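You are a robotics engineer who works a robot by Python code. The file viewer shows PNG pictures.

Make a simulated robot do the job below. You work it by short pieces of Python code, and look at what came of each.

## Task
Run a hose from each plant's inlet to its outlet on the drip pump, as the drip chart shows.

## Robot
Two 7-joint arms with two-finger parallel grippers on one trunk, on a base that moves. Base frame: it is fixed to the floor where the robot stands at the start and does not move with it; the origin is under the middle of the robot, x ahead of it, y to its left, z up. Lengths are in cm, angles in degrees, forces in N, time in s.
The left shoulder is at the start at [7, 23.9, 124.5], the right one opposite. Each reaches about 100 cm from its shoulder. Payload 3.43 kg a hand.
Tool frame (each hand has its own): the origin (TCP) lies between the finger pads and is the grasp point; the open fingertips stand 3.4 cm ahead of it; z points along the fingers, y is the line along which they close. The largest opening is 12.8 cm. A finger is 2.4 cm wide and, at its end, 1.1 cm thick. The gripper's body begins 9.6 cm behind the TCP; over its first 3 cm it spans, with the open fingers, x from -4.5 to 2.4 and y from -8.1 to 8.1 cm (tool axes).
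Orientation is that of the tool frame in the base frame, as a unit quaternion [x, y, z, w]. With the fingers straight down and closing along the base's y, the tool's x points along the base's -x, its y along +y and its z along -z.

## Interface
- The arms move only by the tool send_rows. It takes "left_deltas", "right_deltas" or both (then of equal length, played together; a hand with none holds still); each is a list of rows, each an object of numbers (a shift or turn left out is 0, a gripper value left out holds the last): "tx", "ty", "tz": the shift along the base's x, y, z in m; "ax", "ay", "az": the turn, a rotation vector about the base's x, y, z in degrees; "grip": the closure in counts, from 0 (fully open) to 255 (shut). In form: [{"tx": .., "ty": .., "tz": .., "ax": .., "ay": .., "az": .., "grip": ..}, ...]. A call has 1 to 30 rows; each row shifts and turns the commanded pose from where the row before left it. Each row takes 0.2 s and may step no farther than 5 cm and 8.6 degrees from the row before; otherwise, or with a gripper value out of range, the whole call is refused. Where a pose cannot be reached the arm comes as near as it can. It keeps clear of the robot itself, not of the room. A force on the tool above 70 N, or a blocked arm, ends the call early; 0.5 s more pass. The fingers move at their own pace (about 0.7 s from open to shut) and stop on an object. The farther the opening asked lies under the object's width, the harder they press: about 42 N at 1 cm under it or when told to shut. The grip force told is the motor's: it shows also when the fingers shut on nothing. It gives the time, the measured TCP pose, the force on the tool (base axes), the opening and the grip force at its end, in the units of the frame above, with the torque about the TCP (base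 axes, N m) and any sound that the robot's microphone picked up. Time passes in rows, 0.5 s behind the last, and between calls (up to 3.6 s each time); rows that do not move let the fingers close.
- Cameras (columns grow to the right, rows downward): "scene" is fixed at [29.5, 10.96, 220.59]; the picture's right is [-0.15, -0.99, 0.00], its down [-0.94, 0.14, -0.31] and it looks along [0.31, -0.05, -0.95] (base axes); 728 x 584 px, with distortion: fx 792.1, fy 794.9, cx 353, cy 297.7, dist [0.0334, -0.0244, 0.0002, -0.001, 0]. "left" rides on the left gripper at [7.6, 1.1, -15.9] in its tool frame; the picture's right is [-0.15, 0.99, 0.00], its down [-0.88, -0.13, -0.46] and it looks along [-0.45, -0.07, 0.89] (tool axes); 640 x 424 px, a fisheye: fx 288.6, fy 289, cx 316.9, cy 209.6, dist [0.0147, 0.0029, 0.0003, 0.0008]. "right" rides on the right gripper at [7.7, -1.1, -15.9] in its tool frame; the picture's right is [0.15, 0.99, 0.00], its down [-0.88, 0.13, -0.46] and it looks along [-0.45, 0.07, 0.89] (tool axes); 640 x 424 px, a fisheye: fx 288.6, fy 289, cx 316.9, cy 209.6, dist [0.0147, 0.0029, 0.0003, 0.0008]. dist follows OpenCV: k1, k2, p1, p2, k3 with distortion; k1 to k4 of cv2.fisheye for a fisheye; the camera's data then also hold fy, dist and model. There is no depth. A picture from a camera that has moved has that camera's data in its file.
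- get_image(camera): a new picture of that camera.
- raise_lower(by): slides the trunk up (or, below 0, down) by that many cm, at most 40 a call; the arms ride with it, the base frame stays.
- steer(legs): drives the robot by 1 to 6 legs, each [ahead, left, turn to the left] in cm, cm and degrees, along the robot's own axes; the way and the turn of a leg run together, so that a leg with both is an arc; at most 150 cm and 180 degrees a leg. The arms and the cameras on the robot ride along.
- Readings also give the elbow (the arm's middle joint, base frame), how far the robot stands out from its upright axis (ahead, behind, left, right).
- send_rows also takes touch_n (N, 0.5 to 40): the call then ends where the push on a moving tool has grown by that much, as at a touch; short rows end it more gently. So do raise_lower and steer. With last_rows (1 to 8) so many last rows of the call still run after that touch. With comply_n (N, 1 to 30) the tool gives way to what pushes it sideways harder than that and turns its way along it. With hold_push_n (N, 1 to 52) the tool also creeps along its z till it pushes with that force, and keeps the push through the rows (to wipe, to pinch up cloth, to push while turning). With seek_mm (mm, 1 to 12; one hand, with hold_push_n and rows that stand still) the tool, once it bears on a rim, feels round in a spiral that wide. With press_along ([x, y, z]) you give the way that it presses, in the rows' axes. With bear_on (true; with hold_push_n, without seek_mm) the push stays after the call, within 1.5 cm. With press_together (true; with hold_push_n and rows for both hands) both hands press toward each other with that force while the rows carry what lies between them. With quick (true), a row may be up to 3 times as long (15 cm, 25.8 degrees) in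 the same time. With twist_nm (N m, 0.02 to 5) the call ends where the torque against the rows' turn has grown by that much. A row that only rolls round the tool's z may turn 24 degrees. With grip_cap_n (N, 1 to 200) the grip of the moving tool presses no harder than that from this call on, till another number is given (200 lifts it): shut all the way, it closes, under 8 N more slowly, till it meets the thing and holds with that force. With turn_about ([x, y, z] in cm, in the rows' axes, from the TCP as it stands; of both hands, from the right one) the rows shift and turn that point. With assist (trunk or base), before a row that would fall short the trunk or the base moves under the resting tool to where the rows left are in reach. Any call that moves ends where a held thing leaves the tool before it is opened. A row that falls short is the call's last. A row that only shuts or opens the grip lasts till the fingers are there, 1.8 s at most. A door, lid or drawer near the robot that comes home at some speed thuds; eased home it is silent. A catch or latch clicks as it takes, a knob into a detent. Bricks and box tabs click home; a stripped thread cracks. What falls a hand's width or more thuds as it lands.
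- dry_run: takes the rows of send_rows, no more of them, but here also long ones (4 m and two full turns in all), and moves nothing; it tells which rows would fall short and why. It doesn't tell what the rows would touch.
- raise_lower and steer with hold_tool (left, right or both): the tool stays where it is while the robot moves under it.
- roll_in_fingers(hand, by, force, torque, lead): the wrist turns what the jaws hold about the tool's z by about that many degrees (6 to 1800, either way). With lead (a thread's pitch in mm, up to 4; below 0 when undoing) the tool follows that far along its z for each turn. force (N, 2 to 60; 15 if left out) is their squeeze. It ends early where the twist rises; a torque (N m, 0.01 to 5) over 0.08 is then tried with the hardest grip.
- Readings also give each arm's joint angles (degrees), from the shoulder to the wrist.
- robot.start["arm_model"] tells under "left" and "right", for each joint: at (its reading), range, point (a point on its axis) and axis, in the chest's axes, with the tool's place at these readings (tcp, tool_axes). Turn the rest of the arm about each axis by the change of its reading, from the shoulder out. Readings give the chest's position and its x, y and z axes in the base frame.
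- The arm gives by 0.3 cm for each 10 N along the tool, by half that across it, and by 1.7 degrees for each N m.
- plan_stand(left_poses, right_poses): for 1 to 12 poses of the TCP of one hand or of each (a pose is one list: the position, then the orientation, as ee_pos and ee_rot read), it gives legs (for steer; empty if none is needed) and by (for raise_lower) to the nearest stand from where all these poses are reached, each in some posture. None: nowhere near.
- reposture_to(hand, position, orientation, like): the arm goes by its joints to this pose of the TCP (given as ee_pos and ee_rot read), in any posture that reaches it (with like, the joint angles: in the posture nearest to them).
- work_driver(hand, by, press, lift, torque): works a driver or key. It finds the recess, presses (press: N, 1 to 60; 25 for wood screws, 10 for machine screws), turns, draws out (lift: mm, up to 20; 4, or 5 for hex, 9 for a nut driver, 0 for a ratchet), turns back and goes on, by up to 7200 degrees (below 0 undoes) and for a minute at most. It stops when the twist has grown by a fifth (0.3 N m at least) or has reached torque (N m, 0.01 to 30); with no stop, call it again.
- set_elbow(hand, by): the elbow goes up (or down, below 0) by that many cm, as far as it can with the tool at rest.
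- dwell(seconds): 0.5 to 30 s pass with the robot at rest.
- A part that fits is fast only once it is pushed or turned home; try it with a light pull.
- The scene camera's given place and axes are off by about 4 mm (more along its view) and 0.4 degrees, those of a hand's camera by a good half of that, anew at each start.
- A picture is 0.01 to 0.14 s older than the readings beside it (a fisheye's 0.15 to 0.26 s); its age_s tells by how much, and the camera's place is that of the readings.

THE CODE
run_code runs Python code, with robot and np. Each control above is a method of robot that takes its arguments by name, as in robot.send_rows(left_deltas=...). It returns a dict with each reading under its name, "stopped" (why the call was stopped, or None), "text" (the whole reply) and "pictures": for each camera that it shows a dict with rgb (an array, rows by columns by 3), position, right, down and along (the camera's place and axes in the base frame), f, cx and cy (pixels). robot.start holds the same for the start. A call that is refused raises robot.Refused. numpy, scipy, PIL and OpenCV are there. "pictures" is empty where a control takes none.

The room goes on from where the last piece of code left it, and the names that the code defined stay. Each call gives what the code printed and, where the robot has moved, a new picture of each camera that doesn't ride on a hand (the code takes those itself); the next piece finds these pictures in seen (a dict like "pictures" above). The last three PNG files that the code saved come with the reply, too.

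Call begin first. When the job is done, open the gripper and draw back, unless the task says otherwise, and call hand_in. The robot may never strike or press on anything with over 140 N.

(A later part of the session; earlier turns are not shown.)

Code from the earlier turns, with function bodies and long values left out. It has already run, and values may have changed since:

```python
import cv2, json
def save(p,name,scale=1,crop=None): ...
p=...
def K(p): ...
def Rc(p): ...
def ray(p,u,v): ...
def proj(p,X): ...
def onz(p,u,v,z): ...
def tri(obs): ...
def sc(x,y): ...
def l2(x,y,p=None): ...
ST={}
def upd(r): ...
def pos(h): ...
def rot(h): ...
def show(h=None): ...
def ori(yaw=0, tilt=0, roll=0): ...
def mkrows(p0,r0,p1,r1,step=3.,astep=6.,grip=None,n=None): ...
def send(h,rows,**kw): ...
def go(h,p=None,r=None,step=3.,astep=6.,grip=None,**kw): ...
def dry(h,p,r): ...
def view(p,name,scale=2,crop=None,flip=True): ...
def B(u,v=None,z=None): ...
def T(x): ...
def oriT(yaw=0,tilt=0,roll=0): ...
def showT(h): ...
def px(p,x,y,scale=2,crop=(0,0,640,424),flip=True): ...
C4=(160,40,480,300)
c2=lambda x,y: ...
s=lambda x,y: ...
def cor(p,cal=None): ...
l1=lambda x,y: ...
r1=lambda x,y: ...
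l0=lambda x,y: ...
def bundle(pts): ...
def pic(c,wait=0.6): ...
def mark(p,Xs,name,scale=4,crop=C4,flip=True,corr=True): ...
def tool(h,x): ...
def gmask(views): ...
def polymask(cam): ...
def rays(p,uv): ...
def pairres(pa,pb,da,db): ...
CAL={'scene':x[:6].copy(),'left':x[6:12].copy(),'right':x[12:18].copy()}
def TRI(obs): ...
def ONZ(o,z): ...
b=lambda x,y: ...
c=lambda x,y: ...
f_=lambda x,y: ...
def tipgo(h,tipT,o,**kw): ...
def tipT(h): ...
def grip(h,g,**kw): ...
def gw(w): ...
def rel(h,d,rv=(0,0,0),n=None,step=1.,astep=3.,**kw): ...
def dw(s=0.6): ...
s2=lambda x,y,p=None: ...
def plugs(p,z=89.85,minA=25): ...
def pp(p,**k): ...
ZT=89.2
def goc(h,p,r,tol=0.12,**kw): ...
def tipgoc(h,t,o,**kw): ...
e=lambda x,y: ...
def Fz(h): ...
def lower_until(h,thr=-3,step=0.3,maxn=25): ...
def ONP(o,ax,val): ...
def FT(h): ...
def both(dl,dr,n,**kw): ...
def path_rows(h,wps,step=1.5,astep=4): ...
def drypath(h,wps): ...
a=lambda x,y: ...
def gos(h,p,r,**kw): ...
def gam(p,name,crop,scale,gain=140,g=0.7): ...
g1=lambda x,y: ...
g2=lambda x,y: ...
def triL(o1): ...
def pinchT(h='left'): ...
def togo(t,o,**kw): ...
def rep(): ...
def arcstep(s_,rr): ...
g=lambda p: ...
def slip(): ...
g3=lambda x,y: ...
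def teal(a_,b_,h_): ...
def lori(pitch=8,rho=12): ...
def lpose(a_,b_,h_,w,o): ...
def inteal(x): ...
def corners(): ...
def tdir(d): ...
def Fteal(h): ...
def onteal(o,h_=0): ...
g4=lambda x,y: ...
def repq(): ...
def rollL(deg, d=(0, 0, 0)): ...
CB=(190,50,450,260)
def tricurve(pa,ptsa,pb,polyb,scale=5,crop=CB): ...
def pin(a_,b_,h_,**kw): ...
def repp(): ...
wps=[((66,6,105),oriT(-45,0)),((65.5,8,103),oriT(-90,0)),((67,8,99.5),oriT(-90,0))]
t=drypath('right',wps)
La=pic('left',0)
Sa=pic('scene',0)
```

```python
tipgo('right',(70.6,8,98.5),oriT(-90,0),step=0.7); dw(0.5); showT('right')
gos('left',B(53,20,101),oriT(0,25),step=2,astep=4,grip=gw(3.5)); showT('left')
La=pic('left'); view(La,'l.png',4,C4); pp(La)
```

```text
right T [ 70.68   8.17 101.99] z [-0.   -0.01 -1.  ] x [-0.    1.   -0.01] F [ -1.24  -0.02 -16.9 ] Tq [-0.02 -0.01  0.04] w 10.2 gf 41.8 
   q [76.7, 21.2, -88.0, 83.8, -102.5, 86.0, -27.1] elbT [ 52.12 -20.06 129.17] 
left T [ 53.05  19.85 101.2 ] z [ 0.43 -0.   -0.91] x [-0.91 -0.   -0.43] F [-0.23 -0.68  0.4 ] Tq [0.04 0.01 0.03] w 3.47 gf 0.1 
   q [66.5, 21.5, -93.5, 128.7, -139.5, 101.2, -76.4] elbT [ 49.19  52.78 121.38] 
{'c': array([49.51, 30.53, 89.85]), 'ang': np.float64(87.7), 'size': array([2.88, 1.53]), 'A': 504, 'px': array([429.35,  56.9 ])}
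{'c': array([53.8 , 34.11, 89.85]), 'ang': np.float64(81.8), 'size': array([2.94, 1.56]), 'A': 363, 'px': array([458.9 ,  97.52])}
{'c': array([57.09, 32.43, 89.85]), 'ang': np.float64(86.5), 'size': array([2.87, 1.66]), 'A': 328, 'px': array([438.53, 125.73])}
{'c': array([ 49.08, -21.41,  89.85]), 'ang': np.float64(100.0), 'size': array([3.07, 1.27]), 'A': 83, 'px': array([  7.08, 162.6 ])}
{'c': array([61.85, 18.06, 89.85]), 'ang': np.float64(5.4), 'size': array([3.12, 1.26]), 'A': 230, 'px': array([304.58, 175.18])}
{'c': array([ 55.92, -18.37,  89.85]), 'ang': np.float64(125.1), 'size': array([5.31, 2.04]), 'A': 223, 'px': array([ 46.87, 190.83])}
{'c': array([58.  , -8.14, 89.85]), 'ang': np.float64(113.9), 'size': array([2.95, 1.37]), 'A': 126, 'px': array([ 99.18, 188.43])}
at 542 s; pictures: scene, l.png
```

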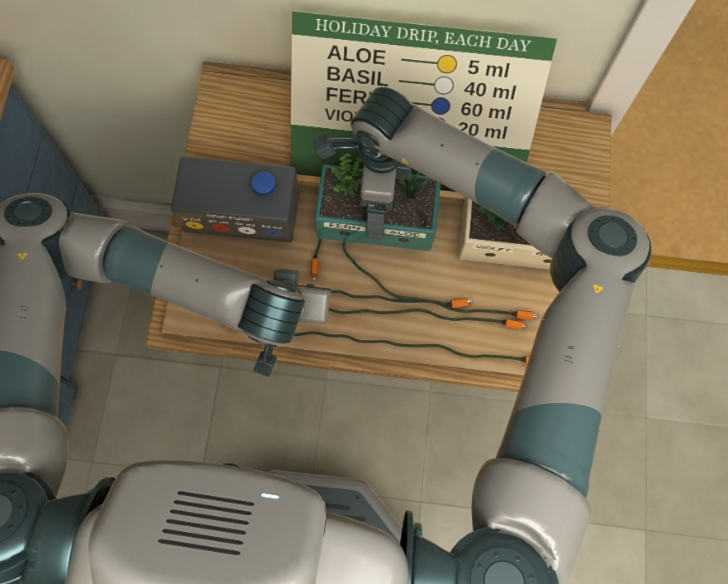

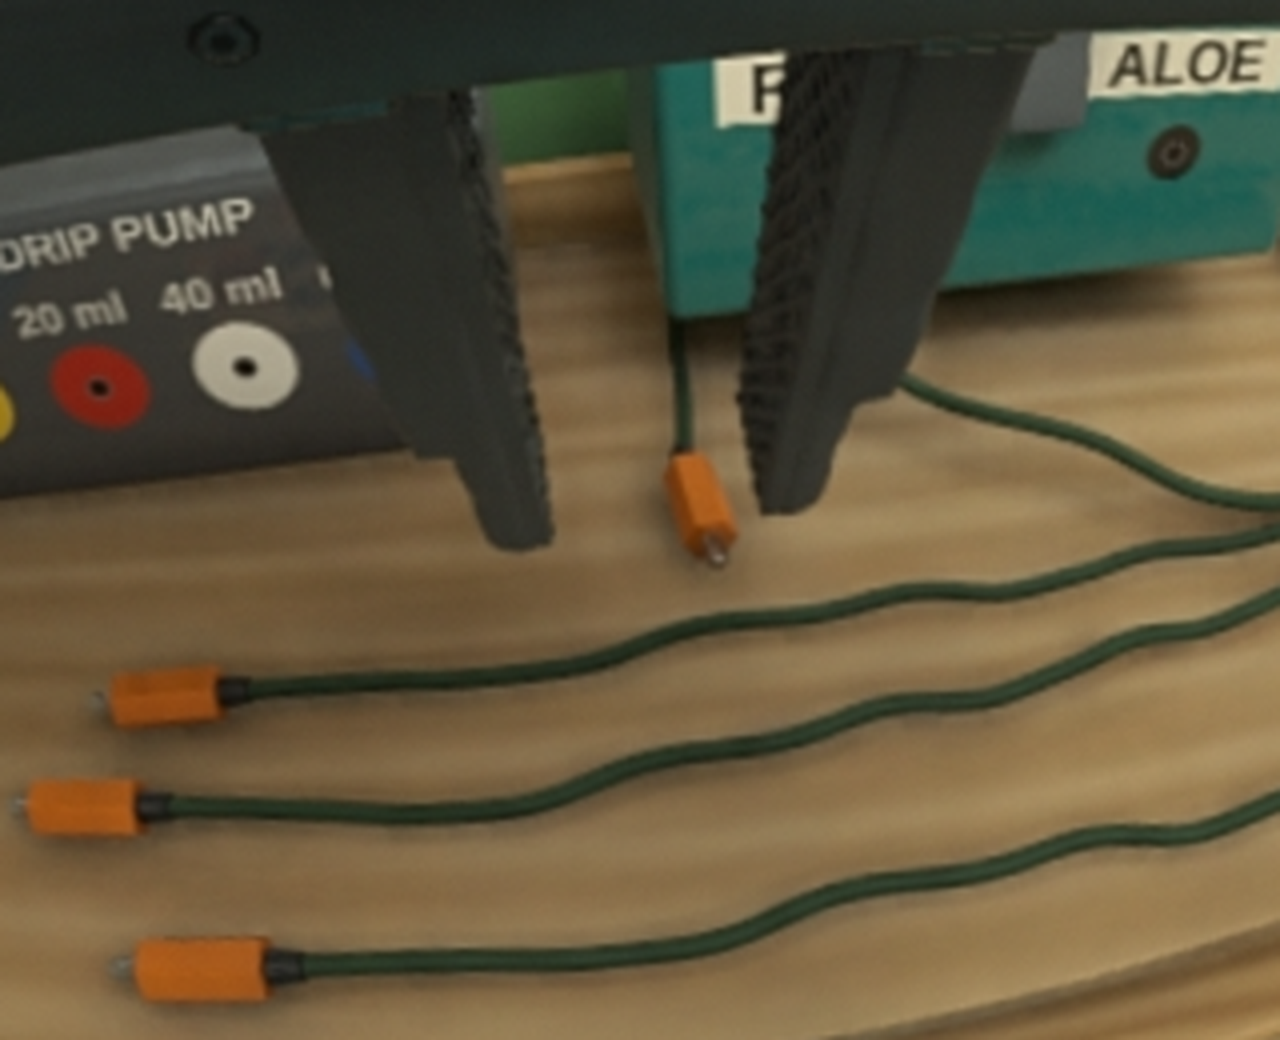

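```python
o=oriT(7,25)
tipgoc('left',(61.6,18.0,92),o,step=1.5); tipgo('left',(62.3,18.1,89.85),o,step=0.4,touch_n=3); print(tipT('left'))
grip('left',255,grip_cap_n=15); showT('left')
rel('left',(0,0,1.3),n=2)
for i in range(12):
    rel('left',(-0.8,-0.3,0),n=2,touch_n=5); st=ST['stopped']; dw(0.5); print(tipT('left'),FT('left'))
    if st or FT('left')[0]>3 or tipT('left')[0]<53.5: break
La=pic('left',0); view(La,'l.png',4,C4)
```

```text
[62.14 18.14 89.93]
left T [60.73 17.94 93.05] z [ 0.42  0.05 -0.91] x [-0.9  -0.11 -0.42] F [-0.1   0.39 -0.8 ] Tq [-0.02  0.03  0.04] w 1.41 gf 12.2 
   q [63.0, 17.9, -95.3, 108.2, -143.7, 90.2, -79.6] elbT [ 48.48  50.27 118.95] 
[61.45 17.79 91.23] [ 0.34 -0.12 -1.2 ]
[60.7  17.56 91.18] [ 0.49 -0.28  0.2 ]
[59.92 17.18 91.31] [ 0.59 -0.67 -0.4 ]
[58.98 16.85 91.36] [ 0.73 -0.01 -0.1 ]
[58.25 16.47 91.48] [ 0.21  0.78 -0.2 ]
[57.34 16.33 91.38] [ 1.88 -0.84  0.1 ]
[56.56 15.92 91.3 ] [2.3  0.31 0.1 ]
[55.78 15.67 91.37] [3.81 0.09 0.5 ]
at 565 s; pictures: scene, l.png
```

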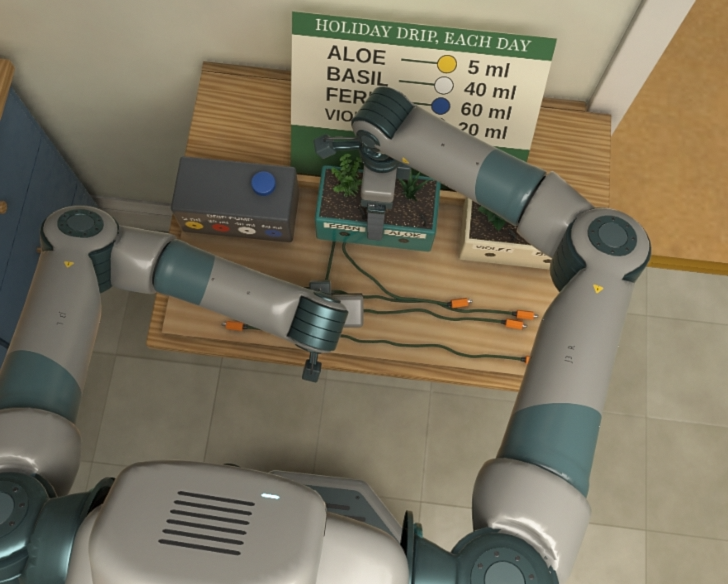

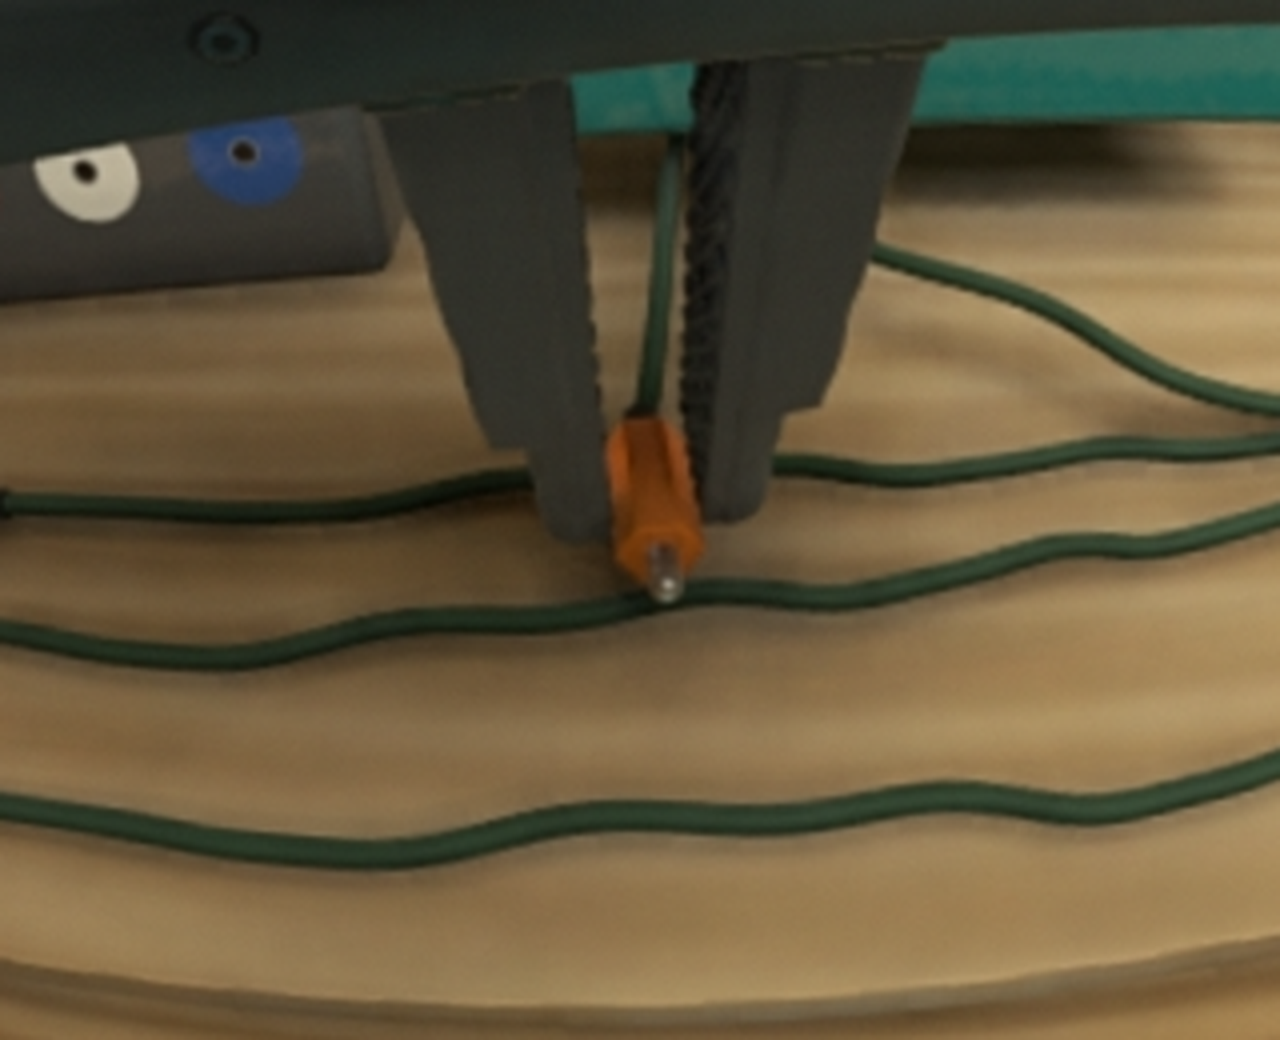

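```python
both((0.3,1.3,0),(0,0,-2.3),6); dw(0.5); print(tipT('right'),FT('right'),FT('left'))
for i in range(5):
    both((0.2,0,0),(0.25,0,0),2); dw(0.5); print(tipT('right'),FT('right'),FT('left'))
    if FT('right')[0]+FT('left')[0]<-1.8: break
lower_until('right',thr=-3.5,step=0.3); showT('right'); showT('left')
La=pic('left',0); view(La,'l.png',4,C4)
```

```text
[70.68  8.   96.03] [ -1.63   0.29 -15.9 ] [ 2.55 -0.25 -0.2 ]
[70.75  7.94 96.22] [ -1.27   0.49 -17.2 ] [ 1.65  0.03 -0.7 ]
[71.09  8.06 96.17] [ -3.52   0.4  -15.6 ] [ 3.16 -0.6  -0.5 ]
[71.31  8.04 96.19] [ -2.54  -0.58 -16.1 ] [ 1.28 -1.31 -1.3 ]
[71.51  8.   96.18] [ -3.23   0.48 -16.4 ] [ 2.05 -0.69 -0.4 ]
[71.55  7.88 96.19] [ -9.3   -0.84 -14.7 ] [ 0.86 -0.91  0.  ]
  z 95.95 Fz -14.4 [-0.02  0.44  0.19]
  z 95.73 Fz -11.9 [0.03 0.57 0.21]
  z 95.40 Fz -11.3 [0.17 0.41 0.19]
  z 95.35 Fz -8.8 [0.19 0.48 0.17]
  z 95.24 Fz -4.9 [0.32 0.49 0.18]
  z 95.27 Fz -0.4 [0.37 0.55 0.18]
right T [71.52  7.96 98.67] z [-0.01  0.01 -1.  ] x [0.   1.   0.01] F [-10.01  -3.2   -0.4 ] Tq [0.37 0.55 0.18] w 10.2 gf 41.8 
   q [74.6, 19.8, -88.8, 78.5, -102.8, 83.2, -30.6] elbT [ 51.8  -19.06 127.44] 
left T [55.47 16.79 94.41] z [ 0.42  0.05 -0.91] x [-0.9  -0.11 -0.42] F [ 2.56 -0.66 -1.1 ] Tq [-0.01 -0.03 -0.03] w 1.41 gf 12.1 
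   q [64.1, 16.2, -98.9, 115.5, -143.3, 95.2, -71.5] elbT [ 49.2   49.15 119.35]
at 587 s; pictures: scene, l.png
```

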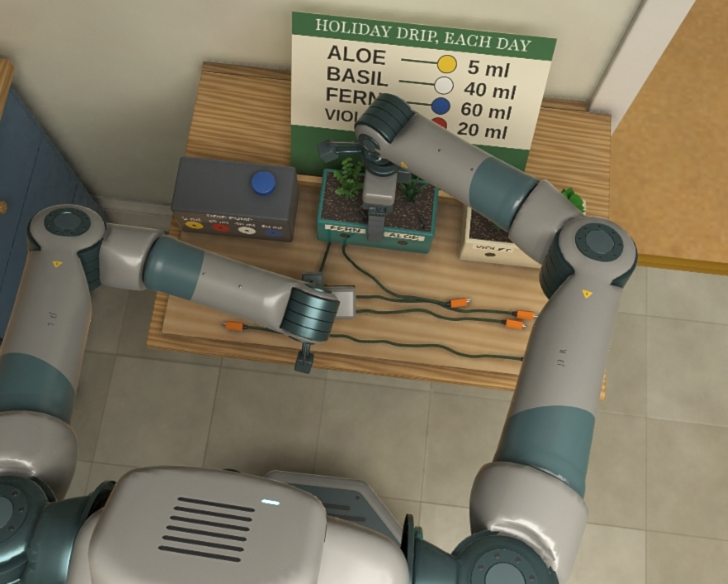

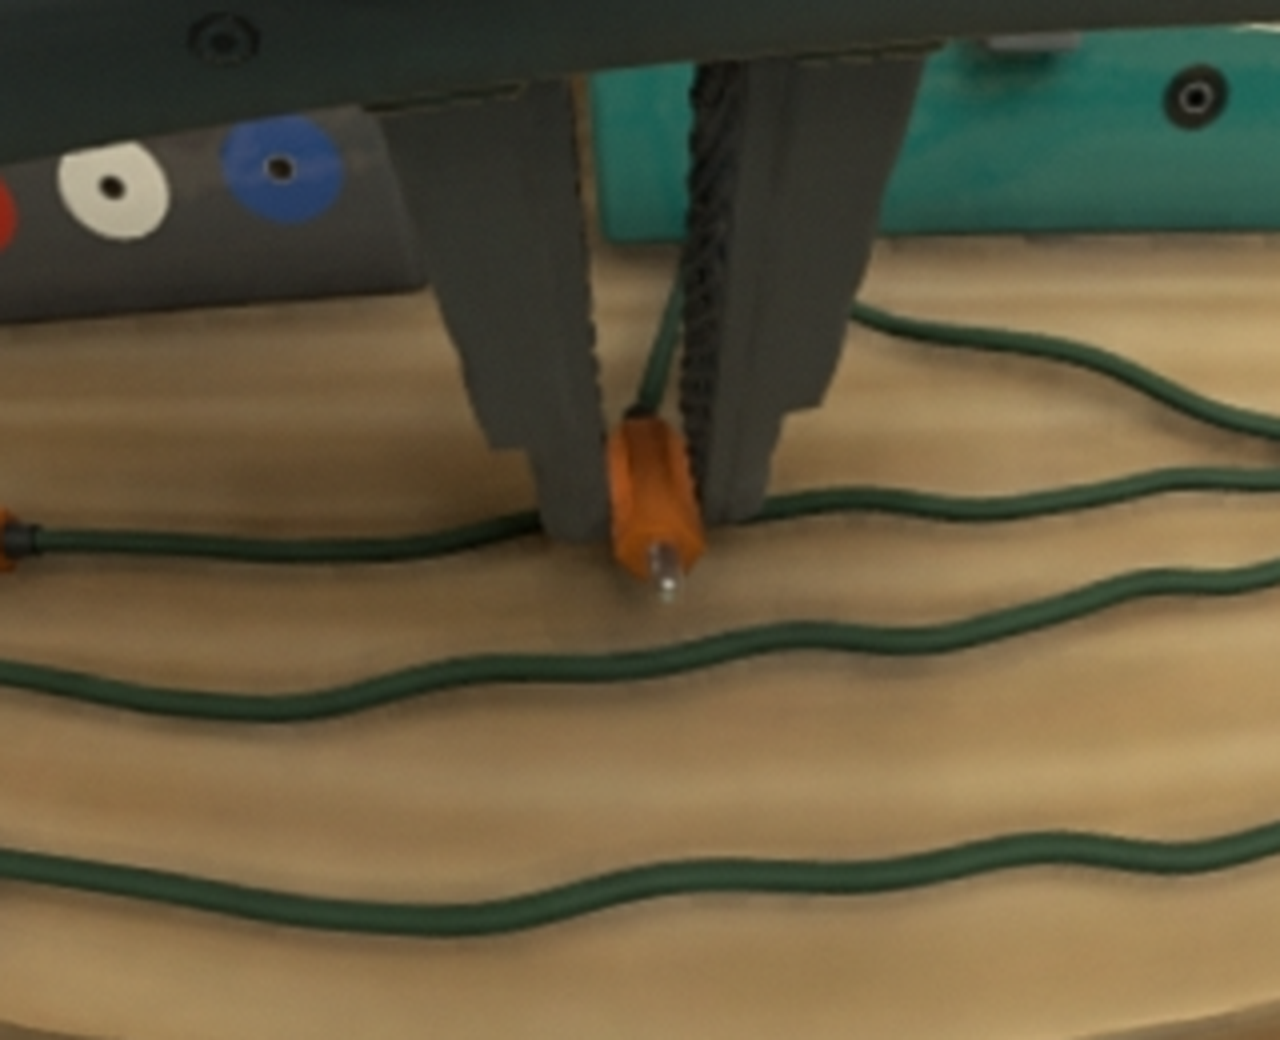

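```python
rel('right',(-0.1,0,0),n=1)
for w in (9.9,10.5,11.5): grip('right',gw(w))
rel('right',(0,0,9),step=2,touch_n=6); go('right',B(62,-8,120),oriT(-60,0)); go('right',B(52,-24,122),oriT(0,0),grip=0)
wps=[((59.5,18.5,91.3),oriT(-20,25)),((60.0,20.2,91.2),oriT(-72,25))]
t=drypath('left',wps); print(t)
if 'short' not in t:
    send('left',path_rows('left',wps,0.7,3.5),touch_n=6); showT('left')
    La=pic('left'); view(La,'l.png',4,C4)
```

```text
every row is in reach
left T [59.56 21.5  94.33] z [ 0.13 -0.4  -0.91] x [-0.28  0.86 -0.42] F [ 0.7  0.5 -0.3] Tq [0.03 0.03 0.06] w 1.41 gf 12.4 
   q [83.9, 30.6, -119.5, 108.1, -114.6, 36.9, -163.6] elbT [ 49.59  59.49 133.15]
at 608 s; pictures: scene, l.png
```

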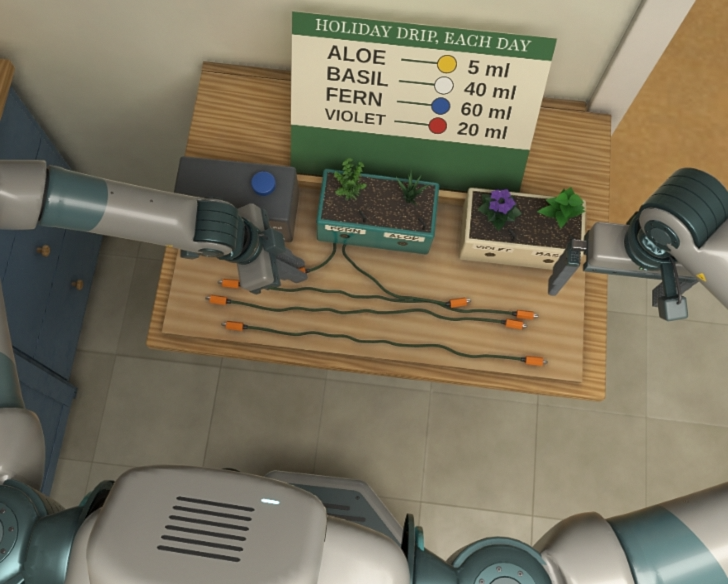

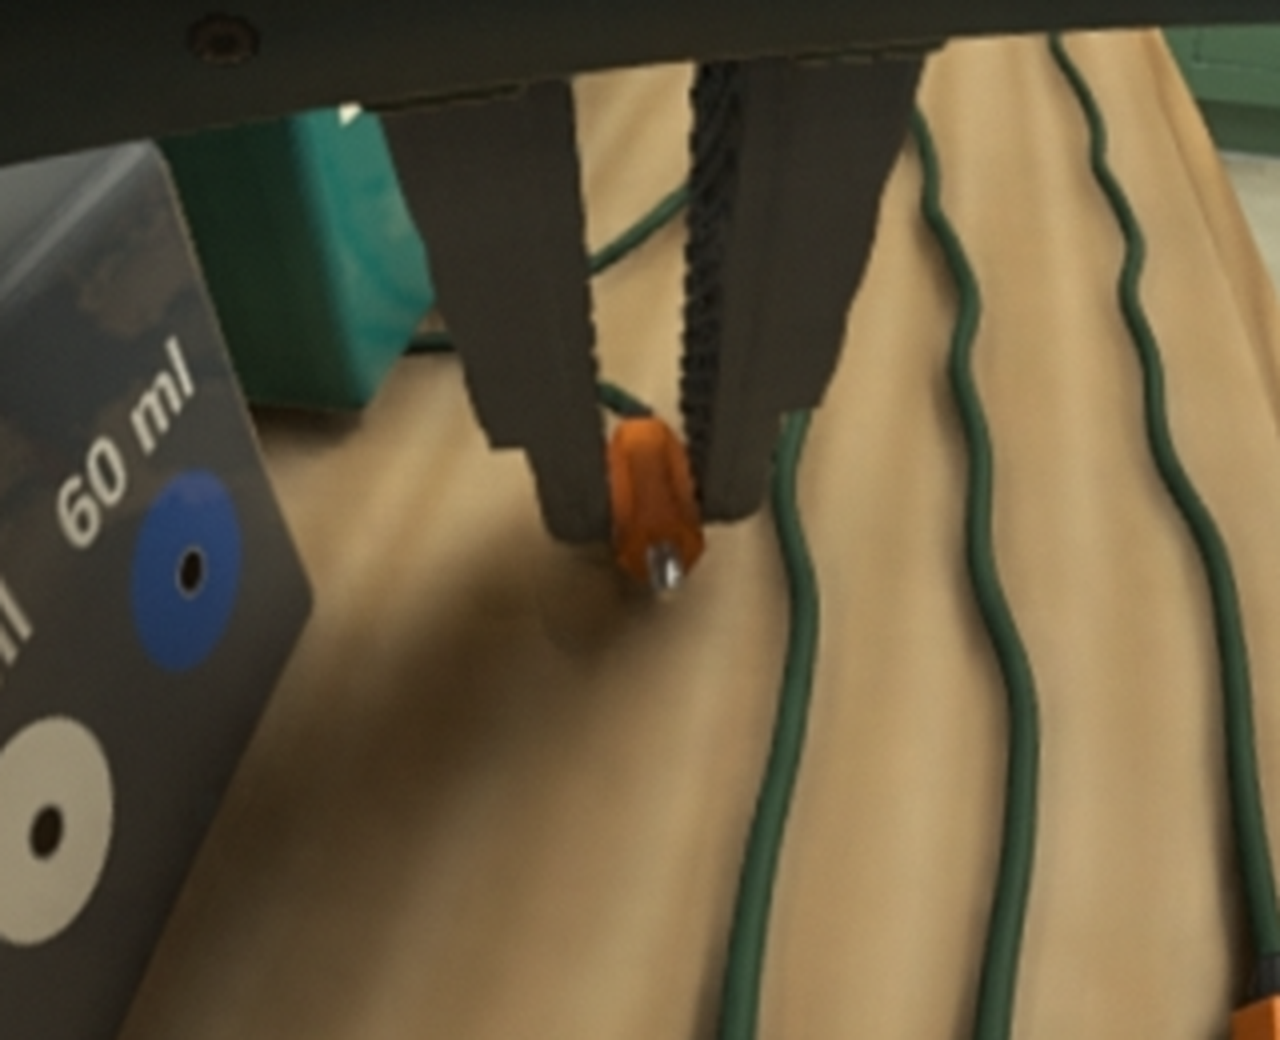

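```python
tipgo('left',(60.5,20.1,89.9),oriT(-72,25),step=0.4,touch_n=3); grip('left',gw(2.6)); rel('left',(0,2,7),step=1.5)
gos('left',B(54,18,104),oriT(-15,22),step=2,astep=5,grip=0); VA=pic('left'); 
gos('left',B(54,6,104),oriT(15,22),step=2,astep=5); VB=pic('left'); 
view(VA,'l.png',4,C4); view(VB,'l2.png',4,C4); pp(VA); pp(VB)
```

```text
{'c': array([49.53, 30.37, 89.85]), 'ang': np.float64(88.1), 'size': array([2.89, 1.45]), 'A': 477, 'px': array([418.11,  11.94])}
{'c': array([53.79, 33.9 , 89.85]), 'ang': np.float64(84.9), 'size': array([2.95, 1.49]), 'A': 379, 'px': array([460.6 ,  44.69])}
{'c': array([56.96, 32.23, 89.85]), 'ang': np.float64(87.8), 'size': array([2.89, 1.59]), 'A': 354, 'px': array([449.86,  76.82])}
{'c': array([58.33, 19.06, 89.85]), 'ang': np.float64(145.7), 'size': array([2.96, 1.45]), 'A': 325, 'px': array([333.84, 126.69])}
{'c': array([69.9 , 36.66, 89.85]), 'ang': np.float64(39.8), 'size': array([4.36, 2.63]), 'A': 144, 'px': array([487.99, 155.52])}
{'c': array([ 48.97, -21.04,  89.85]), 'ang': np.float64(96.6), 'size': array([3.16, 1.34]), 'A': 82, 'px': array([ 64.56, 194.21])}
{'c': array([57.91, -7.67, 89.85]), 'ang': np.float64(110.1), 'size': array([2.8 , 1.31]), 'A': 109, 'px': array([152.23, 201.96])}
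{'c': array([ 55.8 , -18.14,  89.85]), 'ang': np.float64(125.6), 'size': array([4.99, 1.96]), 'A': 175, 'px': array([103.85, 214.46])}
{'c': array([ 49.01, -21.03,  89.85]), 'ang': np.float64(96.0), 'size': array([3.02, 1.46]), 'A': 253, 'px': array([57.87, 61.74])}
{'c': array([49.53, 30.7 , 89.85]), 'ang': np.float64(85.7), 'size': array([3.16, 1.44]), 'A': 202, 'px': array([522.38,  99.44])}
{'c': array([ 55.89, -18.14,  89.85]), 'ang': np.float64(127.3), 'size': array([5.04, 2.07]), 'A': 486, 'px': array([ 94.22, 113.69])}
{'c': array([57.89, -7.54, 89.85]), 'ang': np.float64(107.7), 'size': array([2.79, 1.42]), 'A': 266, 'px': array([179.17, 125.53])}
{'c': array([53.78, 34.16, 89.85]), 'ang': np.float64(80.8), 'size': array([3.29, 1.44]), 'A': 157, 'px': array([524.81, 132.59])}
{'c': array([58.33, 19.55, 89.85]), 'ang': np.float64(139.1), 'size': array([2.84, 1.8 ]), 'A': 272, 'px': array([420.1 , 144.28])}
{'c': array([56.98, 32.56, 89.85]), 'ang': np.float64(81.2), 'size': array([3.18, 1.54]), 'A': 162, 'px': array([505.61, 149.52])}
{'c': array([69.49, 40.14, 89.85]), 'ang': np.float64(58.4), 'size': array([5.01, 0.74]), 'A': 55, 'px': array([498.89, 212.87])}
at 618 s; pictures: scene, l.png, l2.png
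```

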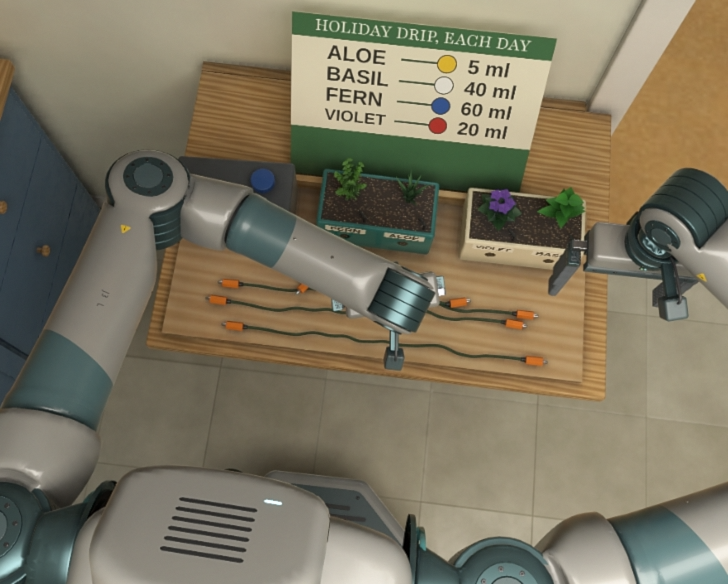

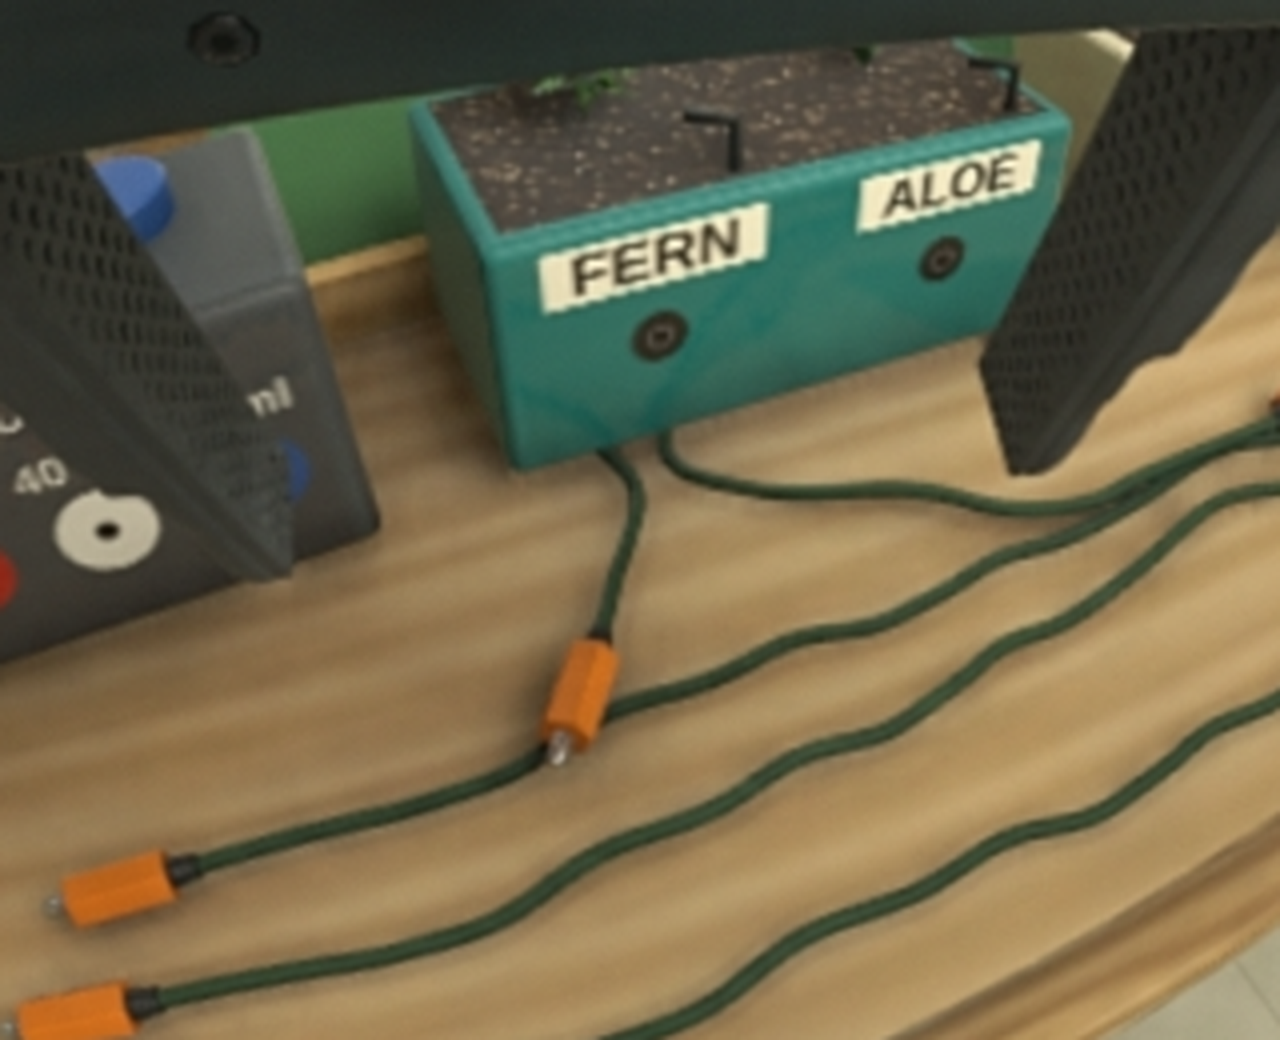

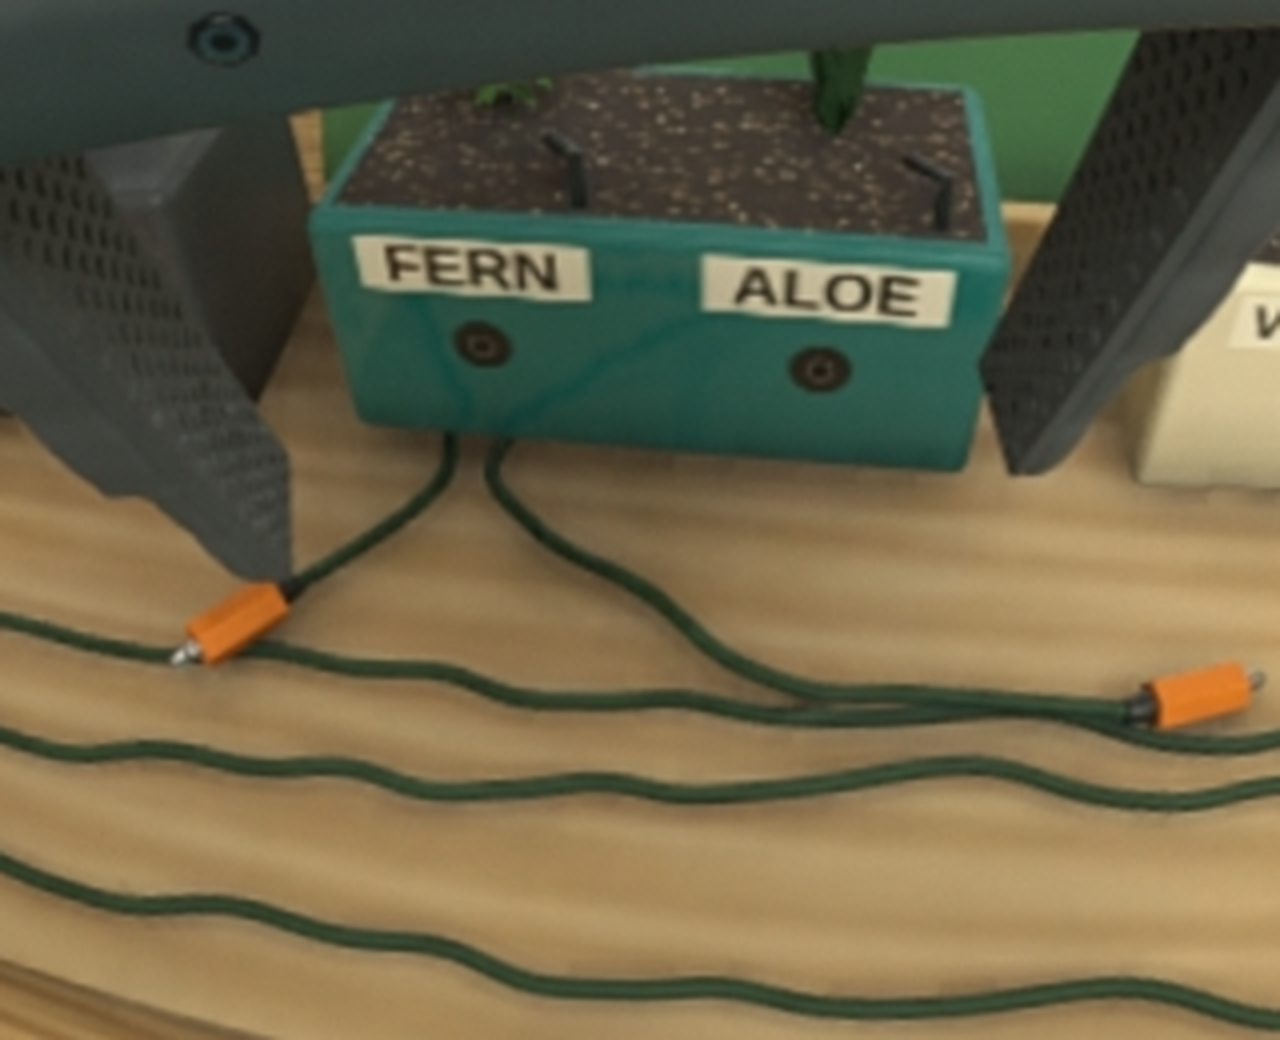

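```python
def refine(o,rad=9,mode='dark'):
    p,u,v=o; S_=4
    x0,y0=int(round(u))-rad-3,int(round(v))-rad-3; n=2*rad+7
    im=cv2.resize(p['rgb'][y0:y0+n,x0:x0+n],None,fx=S_,fy=S_,interpolation=cv2.INTER_CUBIC).astype(float)
    yy,xx=np.mgrid[:n*S_,:n*S_]; U=x0+(xx+.5)/S_-.5; V=y0+(yy+.5)/S_-.5; rr=np.hypot(U-u,V-v)
    bg=np.median(im[(rr>rad)&(rr<rad+2.5)],0); dd=np.linalg.norm(im-bg,axis=2)
    thr=0.5*np.percentile(dd[rr<rad*0.6],70); m=((dd>thr)&(rr<rad+1)).astype(np.uint8)
    cs,_=cv2.findContours(m,cv2.RETR_EXTERNAL,cv2.CHAIN_APPROX_NONE); c_=max(cs,key=cv2.contourArea); (ex,ey),ax_,an=cv2.fitEllipse(c_)
    return (p,x0+(ex+.5)/S_-.5,y0+(ey+.5)/S_-.5)
a=lambda x,y:px(VA,x,y,4,C4); b=lambda x,y:px(VB,x,y,4,C4)
FERN,e=TRI([refine(a(660,335),10),refine(b(483,344),10)]); print(FERN,e,TRI([a(660,335),b(483,344)]))
ALOE,e=TRI([refine(a(941,259),9),refine(b(820,369),10)]); print(ALOE,e,TRI([a(941,259),b(820,369)]))
print('label',TRI([a(539,255),b(353,236)]),TRI([a(542,313),b(362,288)]),TRI([a(1040,141),b(956,272)]),TRI([a(1033,190),b(949,327)]))
gos('left',B(55,24,108),oriT(50,15),step=2.5,astep=6,grip=gw(2.2))
o=oriT(89,15); tipgoc('left',(57,32.2,94),o,step=2,astep=6); showT('left')
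La=pic('left'); view(La,'l.png',4,C4); pp(La)
```

```text
[66.29 13.23 93.85] [0.04, 0.04] (array([66.32, 13.22, 93.87]), [0.04, 0.04])
[66.24  3.26 93.43] [0.06, 0.06] (array([66.29,  3.27, 93.43]), [0.05, 0.05])
label (array([66.32, 16.49, 97.8 ]), [0.0, 0.0]) (array([66.32, 16.64, 95.9 ]), [0.01, 0.01]) (array([66.29, -0.29, 97.05]), [0.09, 0.09]) (array([66.27, -0.29, 95.17]), [0.08, 0.08])
left T [57.07 31.18 97.23] z [ 0.    0.26 -0.96] x [-0.02 -0.96 -0.26] F [-0.55 -0.25  0.  ] Tq [ 0.02 -0.04 -0.01] w 2.25 gf 0.1 
   q [73.7, 28.0, -97.9, 108.3, -111.1, 95.3, -8.1] elbT [ 49.2   57.52 127.03] 
{'c': array([57.63, 19.98, 89.85]), 'ang': np.float64(156.7), 'size': array([1.36, 0.44]), 'A': 109, 'px': array([275.55,   2.39])}
{'c': array([49.52, 30.29, 89.85]), 'ang': np.float64(92.2), 'size': array([2.95, 1.32]), 'A': 511, 'px': array([403.64, 120.75])}
{'c': array([56.91, 32.15, 89.85]), 'ang': np.float64(90.8), 'size': array([3.1 , 1.29]), 'A': 482, 'px': array([316.13, 152.87])}
{'c': array([53.68, 33.74, 89.85]), 'ang': np.float64(92.8), 'size': array([2.98, 1.25]), 'A': 396, 'px': array([356.36, 162.95])}
{'c': array([68.05, 37.67, 89.85]), 'ang': np.float64(72.9), 'size': array([4.31, 1.38]), 'A': 340, 'px': array([216.23, 218.82])}
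at 627 s; pictures: scene, l.png
```

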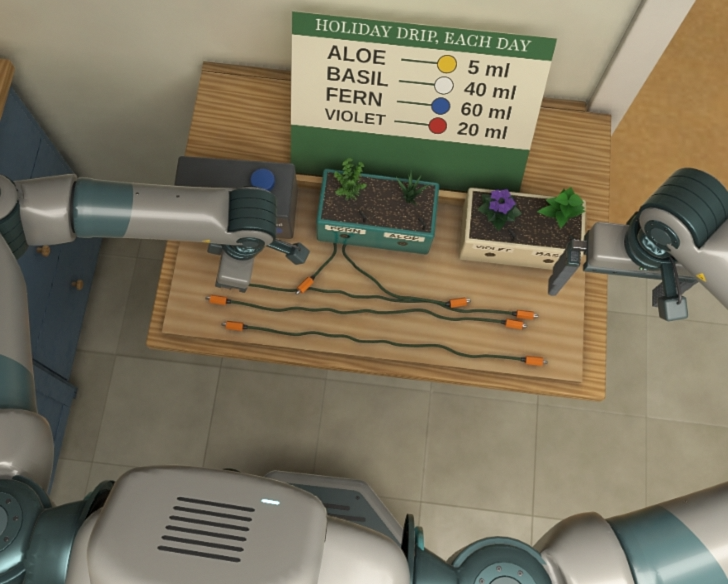

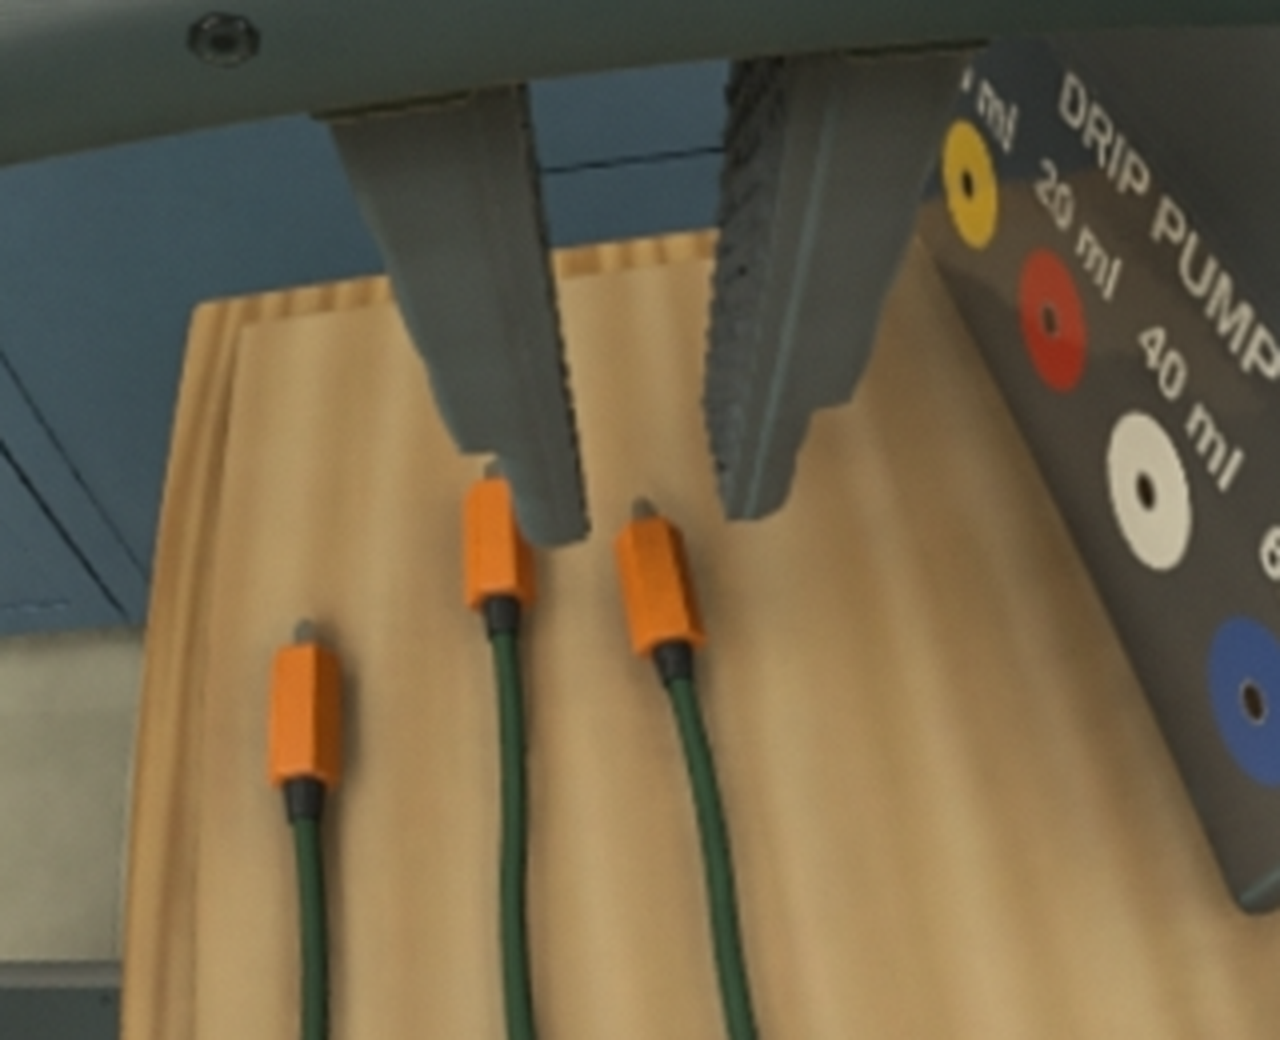

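```python
def grasp_plug(h,c,yaw,tilt=15,w=2.3,back=0.15,side=0.0):
    o=oriT(yaw,tilt); d=np.array([np.cos(np.radians(yaw)),np.sin(np.radians(yaw)),0]); n_=np.array([-d[1],d[0],0])
    t=np.array([c[0],c[1],0.])-d*back+n_*side; zt=ZT+0.13+1.2*np.sin(np.radians(abs(tilt)))
    tipgoc(h,(t[0],t[1],zt+1.6),o,step=1.5,astep=6,grip=gw(w)); dw(0.5)
    e=np.array([t[0],t[1],zt])-tipT(h); rel(h,e,step=0.35,touch_n=3); st=ST['stopped']; dw(0.5)
    if st: rel(h,(0,0,0.1),n=1)
    print('at',tipT(h),'want',t[:2],zt)
    if tipT(h)[2]>zt+0.3: print('TOO HIGH'); return False
    grip(h,255,grip_cap_n=200); dw(0.5); print('w',ST[h+'_width'],'F',FT(h)); return 1.05<ST[h+'_width']<1.5
ok=grasp_plug('left',(56.97,32.2),91,side=-0.05,w=2.2)
La=pic('left',0); LG=La; view(La,'l.png',10,(260,120,380,230))
```

```text
at [56.72 31.8  89.77] want [57.02 32.05] 89.64058285412302
w 1.35 F [ 0.81 -0.71  0.6 ]
at 633 s; pictures: scene, l.png
```

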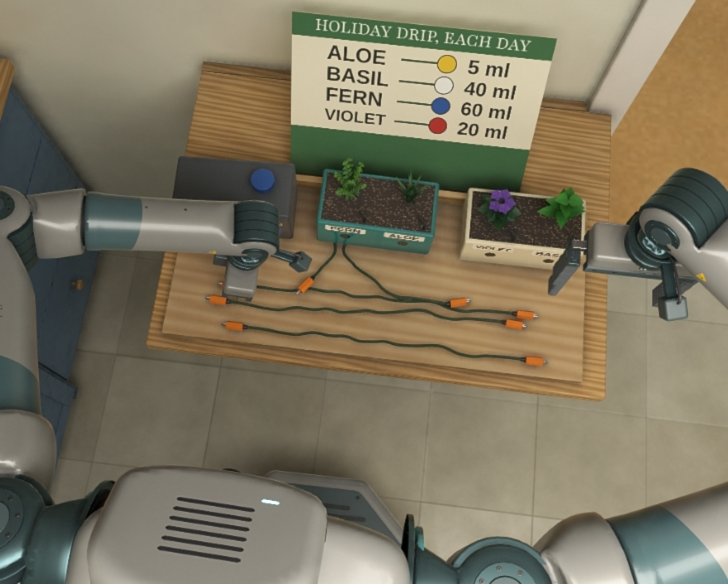

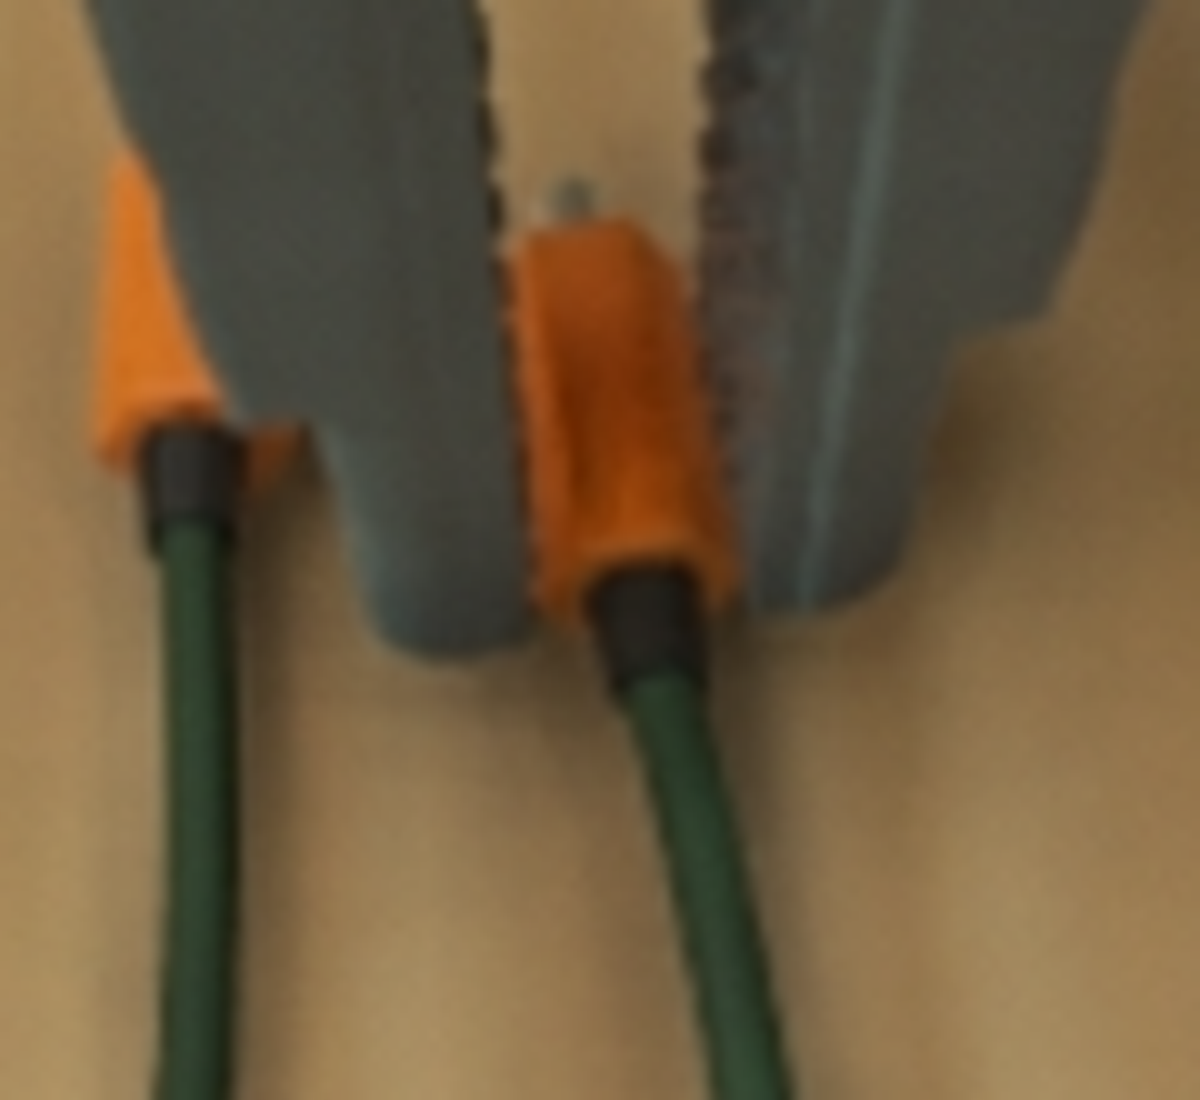

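```python
import inspect
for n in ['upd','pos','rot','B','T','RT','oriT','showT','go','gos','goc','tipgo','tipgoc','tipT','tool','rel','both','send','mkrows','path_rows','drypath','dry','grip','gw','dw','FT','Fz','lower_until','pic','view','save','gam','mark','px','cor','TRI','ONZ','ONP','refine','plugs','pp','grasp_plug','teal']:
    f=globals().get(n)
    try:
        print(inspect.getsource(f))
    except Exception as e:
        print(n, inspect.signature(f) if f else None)
print(CAL)
showT('left'); showT('right')
p=pic('left'); view(p,'l.png',2)
s=pic('scene'); save(s,'s.png',3,(140,130,630,410))
```

```text
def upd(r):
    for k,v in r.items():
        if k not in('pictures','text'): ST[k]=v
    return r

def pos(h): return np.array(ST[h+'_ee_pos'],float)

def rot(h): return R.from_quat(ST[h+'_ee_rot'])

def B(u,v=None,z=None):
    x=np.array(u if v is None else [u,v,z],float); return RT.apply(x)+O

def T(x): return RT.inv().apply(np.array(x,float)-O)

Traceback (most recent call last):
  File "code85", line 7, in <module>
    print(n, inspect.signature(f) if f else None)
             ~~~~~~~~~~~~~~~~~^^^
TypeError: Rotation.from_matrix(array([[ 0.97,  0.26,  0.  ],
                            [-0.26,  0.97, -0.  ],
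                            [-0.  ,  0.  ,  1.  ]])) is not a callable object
at 633 s; pictures: none, as the robot has not moved
```

```python
print(CAL)
showT('left'); showT('right')
p=pic('left'); view(p,'l.png',2)
s=pic('scene'); save(s,'s.png',3,(140,130,630,410))
```

```text
{'scene': array([ 0.2 , -0.48,  0.29, -0.23,  0.29,  0.11]), 'left': array([-0.04, -0.02,  0.37,  0.01,  0.2 , -0.  ]), 'right': array([ 0.09,  0.11, -0.15,  0.12,  0.04, -0.14])}
left T [56.67 31.03 92.85] z [-0.01  0.25 -0.97] x [ 0.02 -0.97 -0.25] F [ 0.81 -0.71  0.6 ] Tq [-0.04 -0.01 -0.01] w 1.35 gf 42.4 
   q [69.9, 27.1, -99.1, 104.6, -114.3, 92.1, -7.2] elbT [ 48.72  56.72 124.53] 
right T [ 51.95 -23.96 121.86] z [ 0.01  0.   -1.  ] x [-1.    0.01 -0.01] F [ 0.9   0.14 -0.1 ] Tq [0.   0.   0.02] w 12.82 gf 0.1 
   q [87.0, 71.9, -73.8, 122.6, -84.0, 101.3, -128.6] elbT [ 28.1  -47.42 138.42]
at 634 s; pictures: scene, l.png, s.png
```

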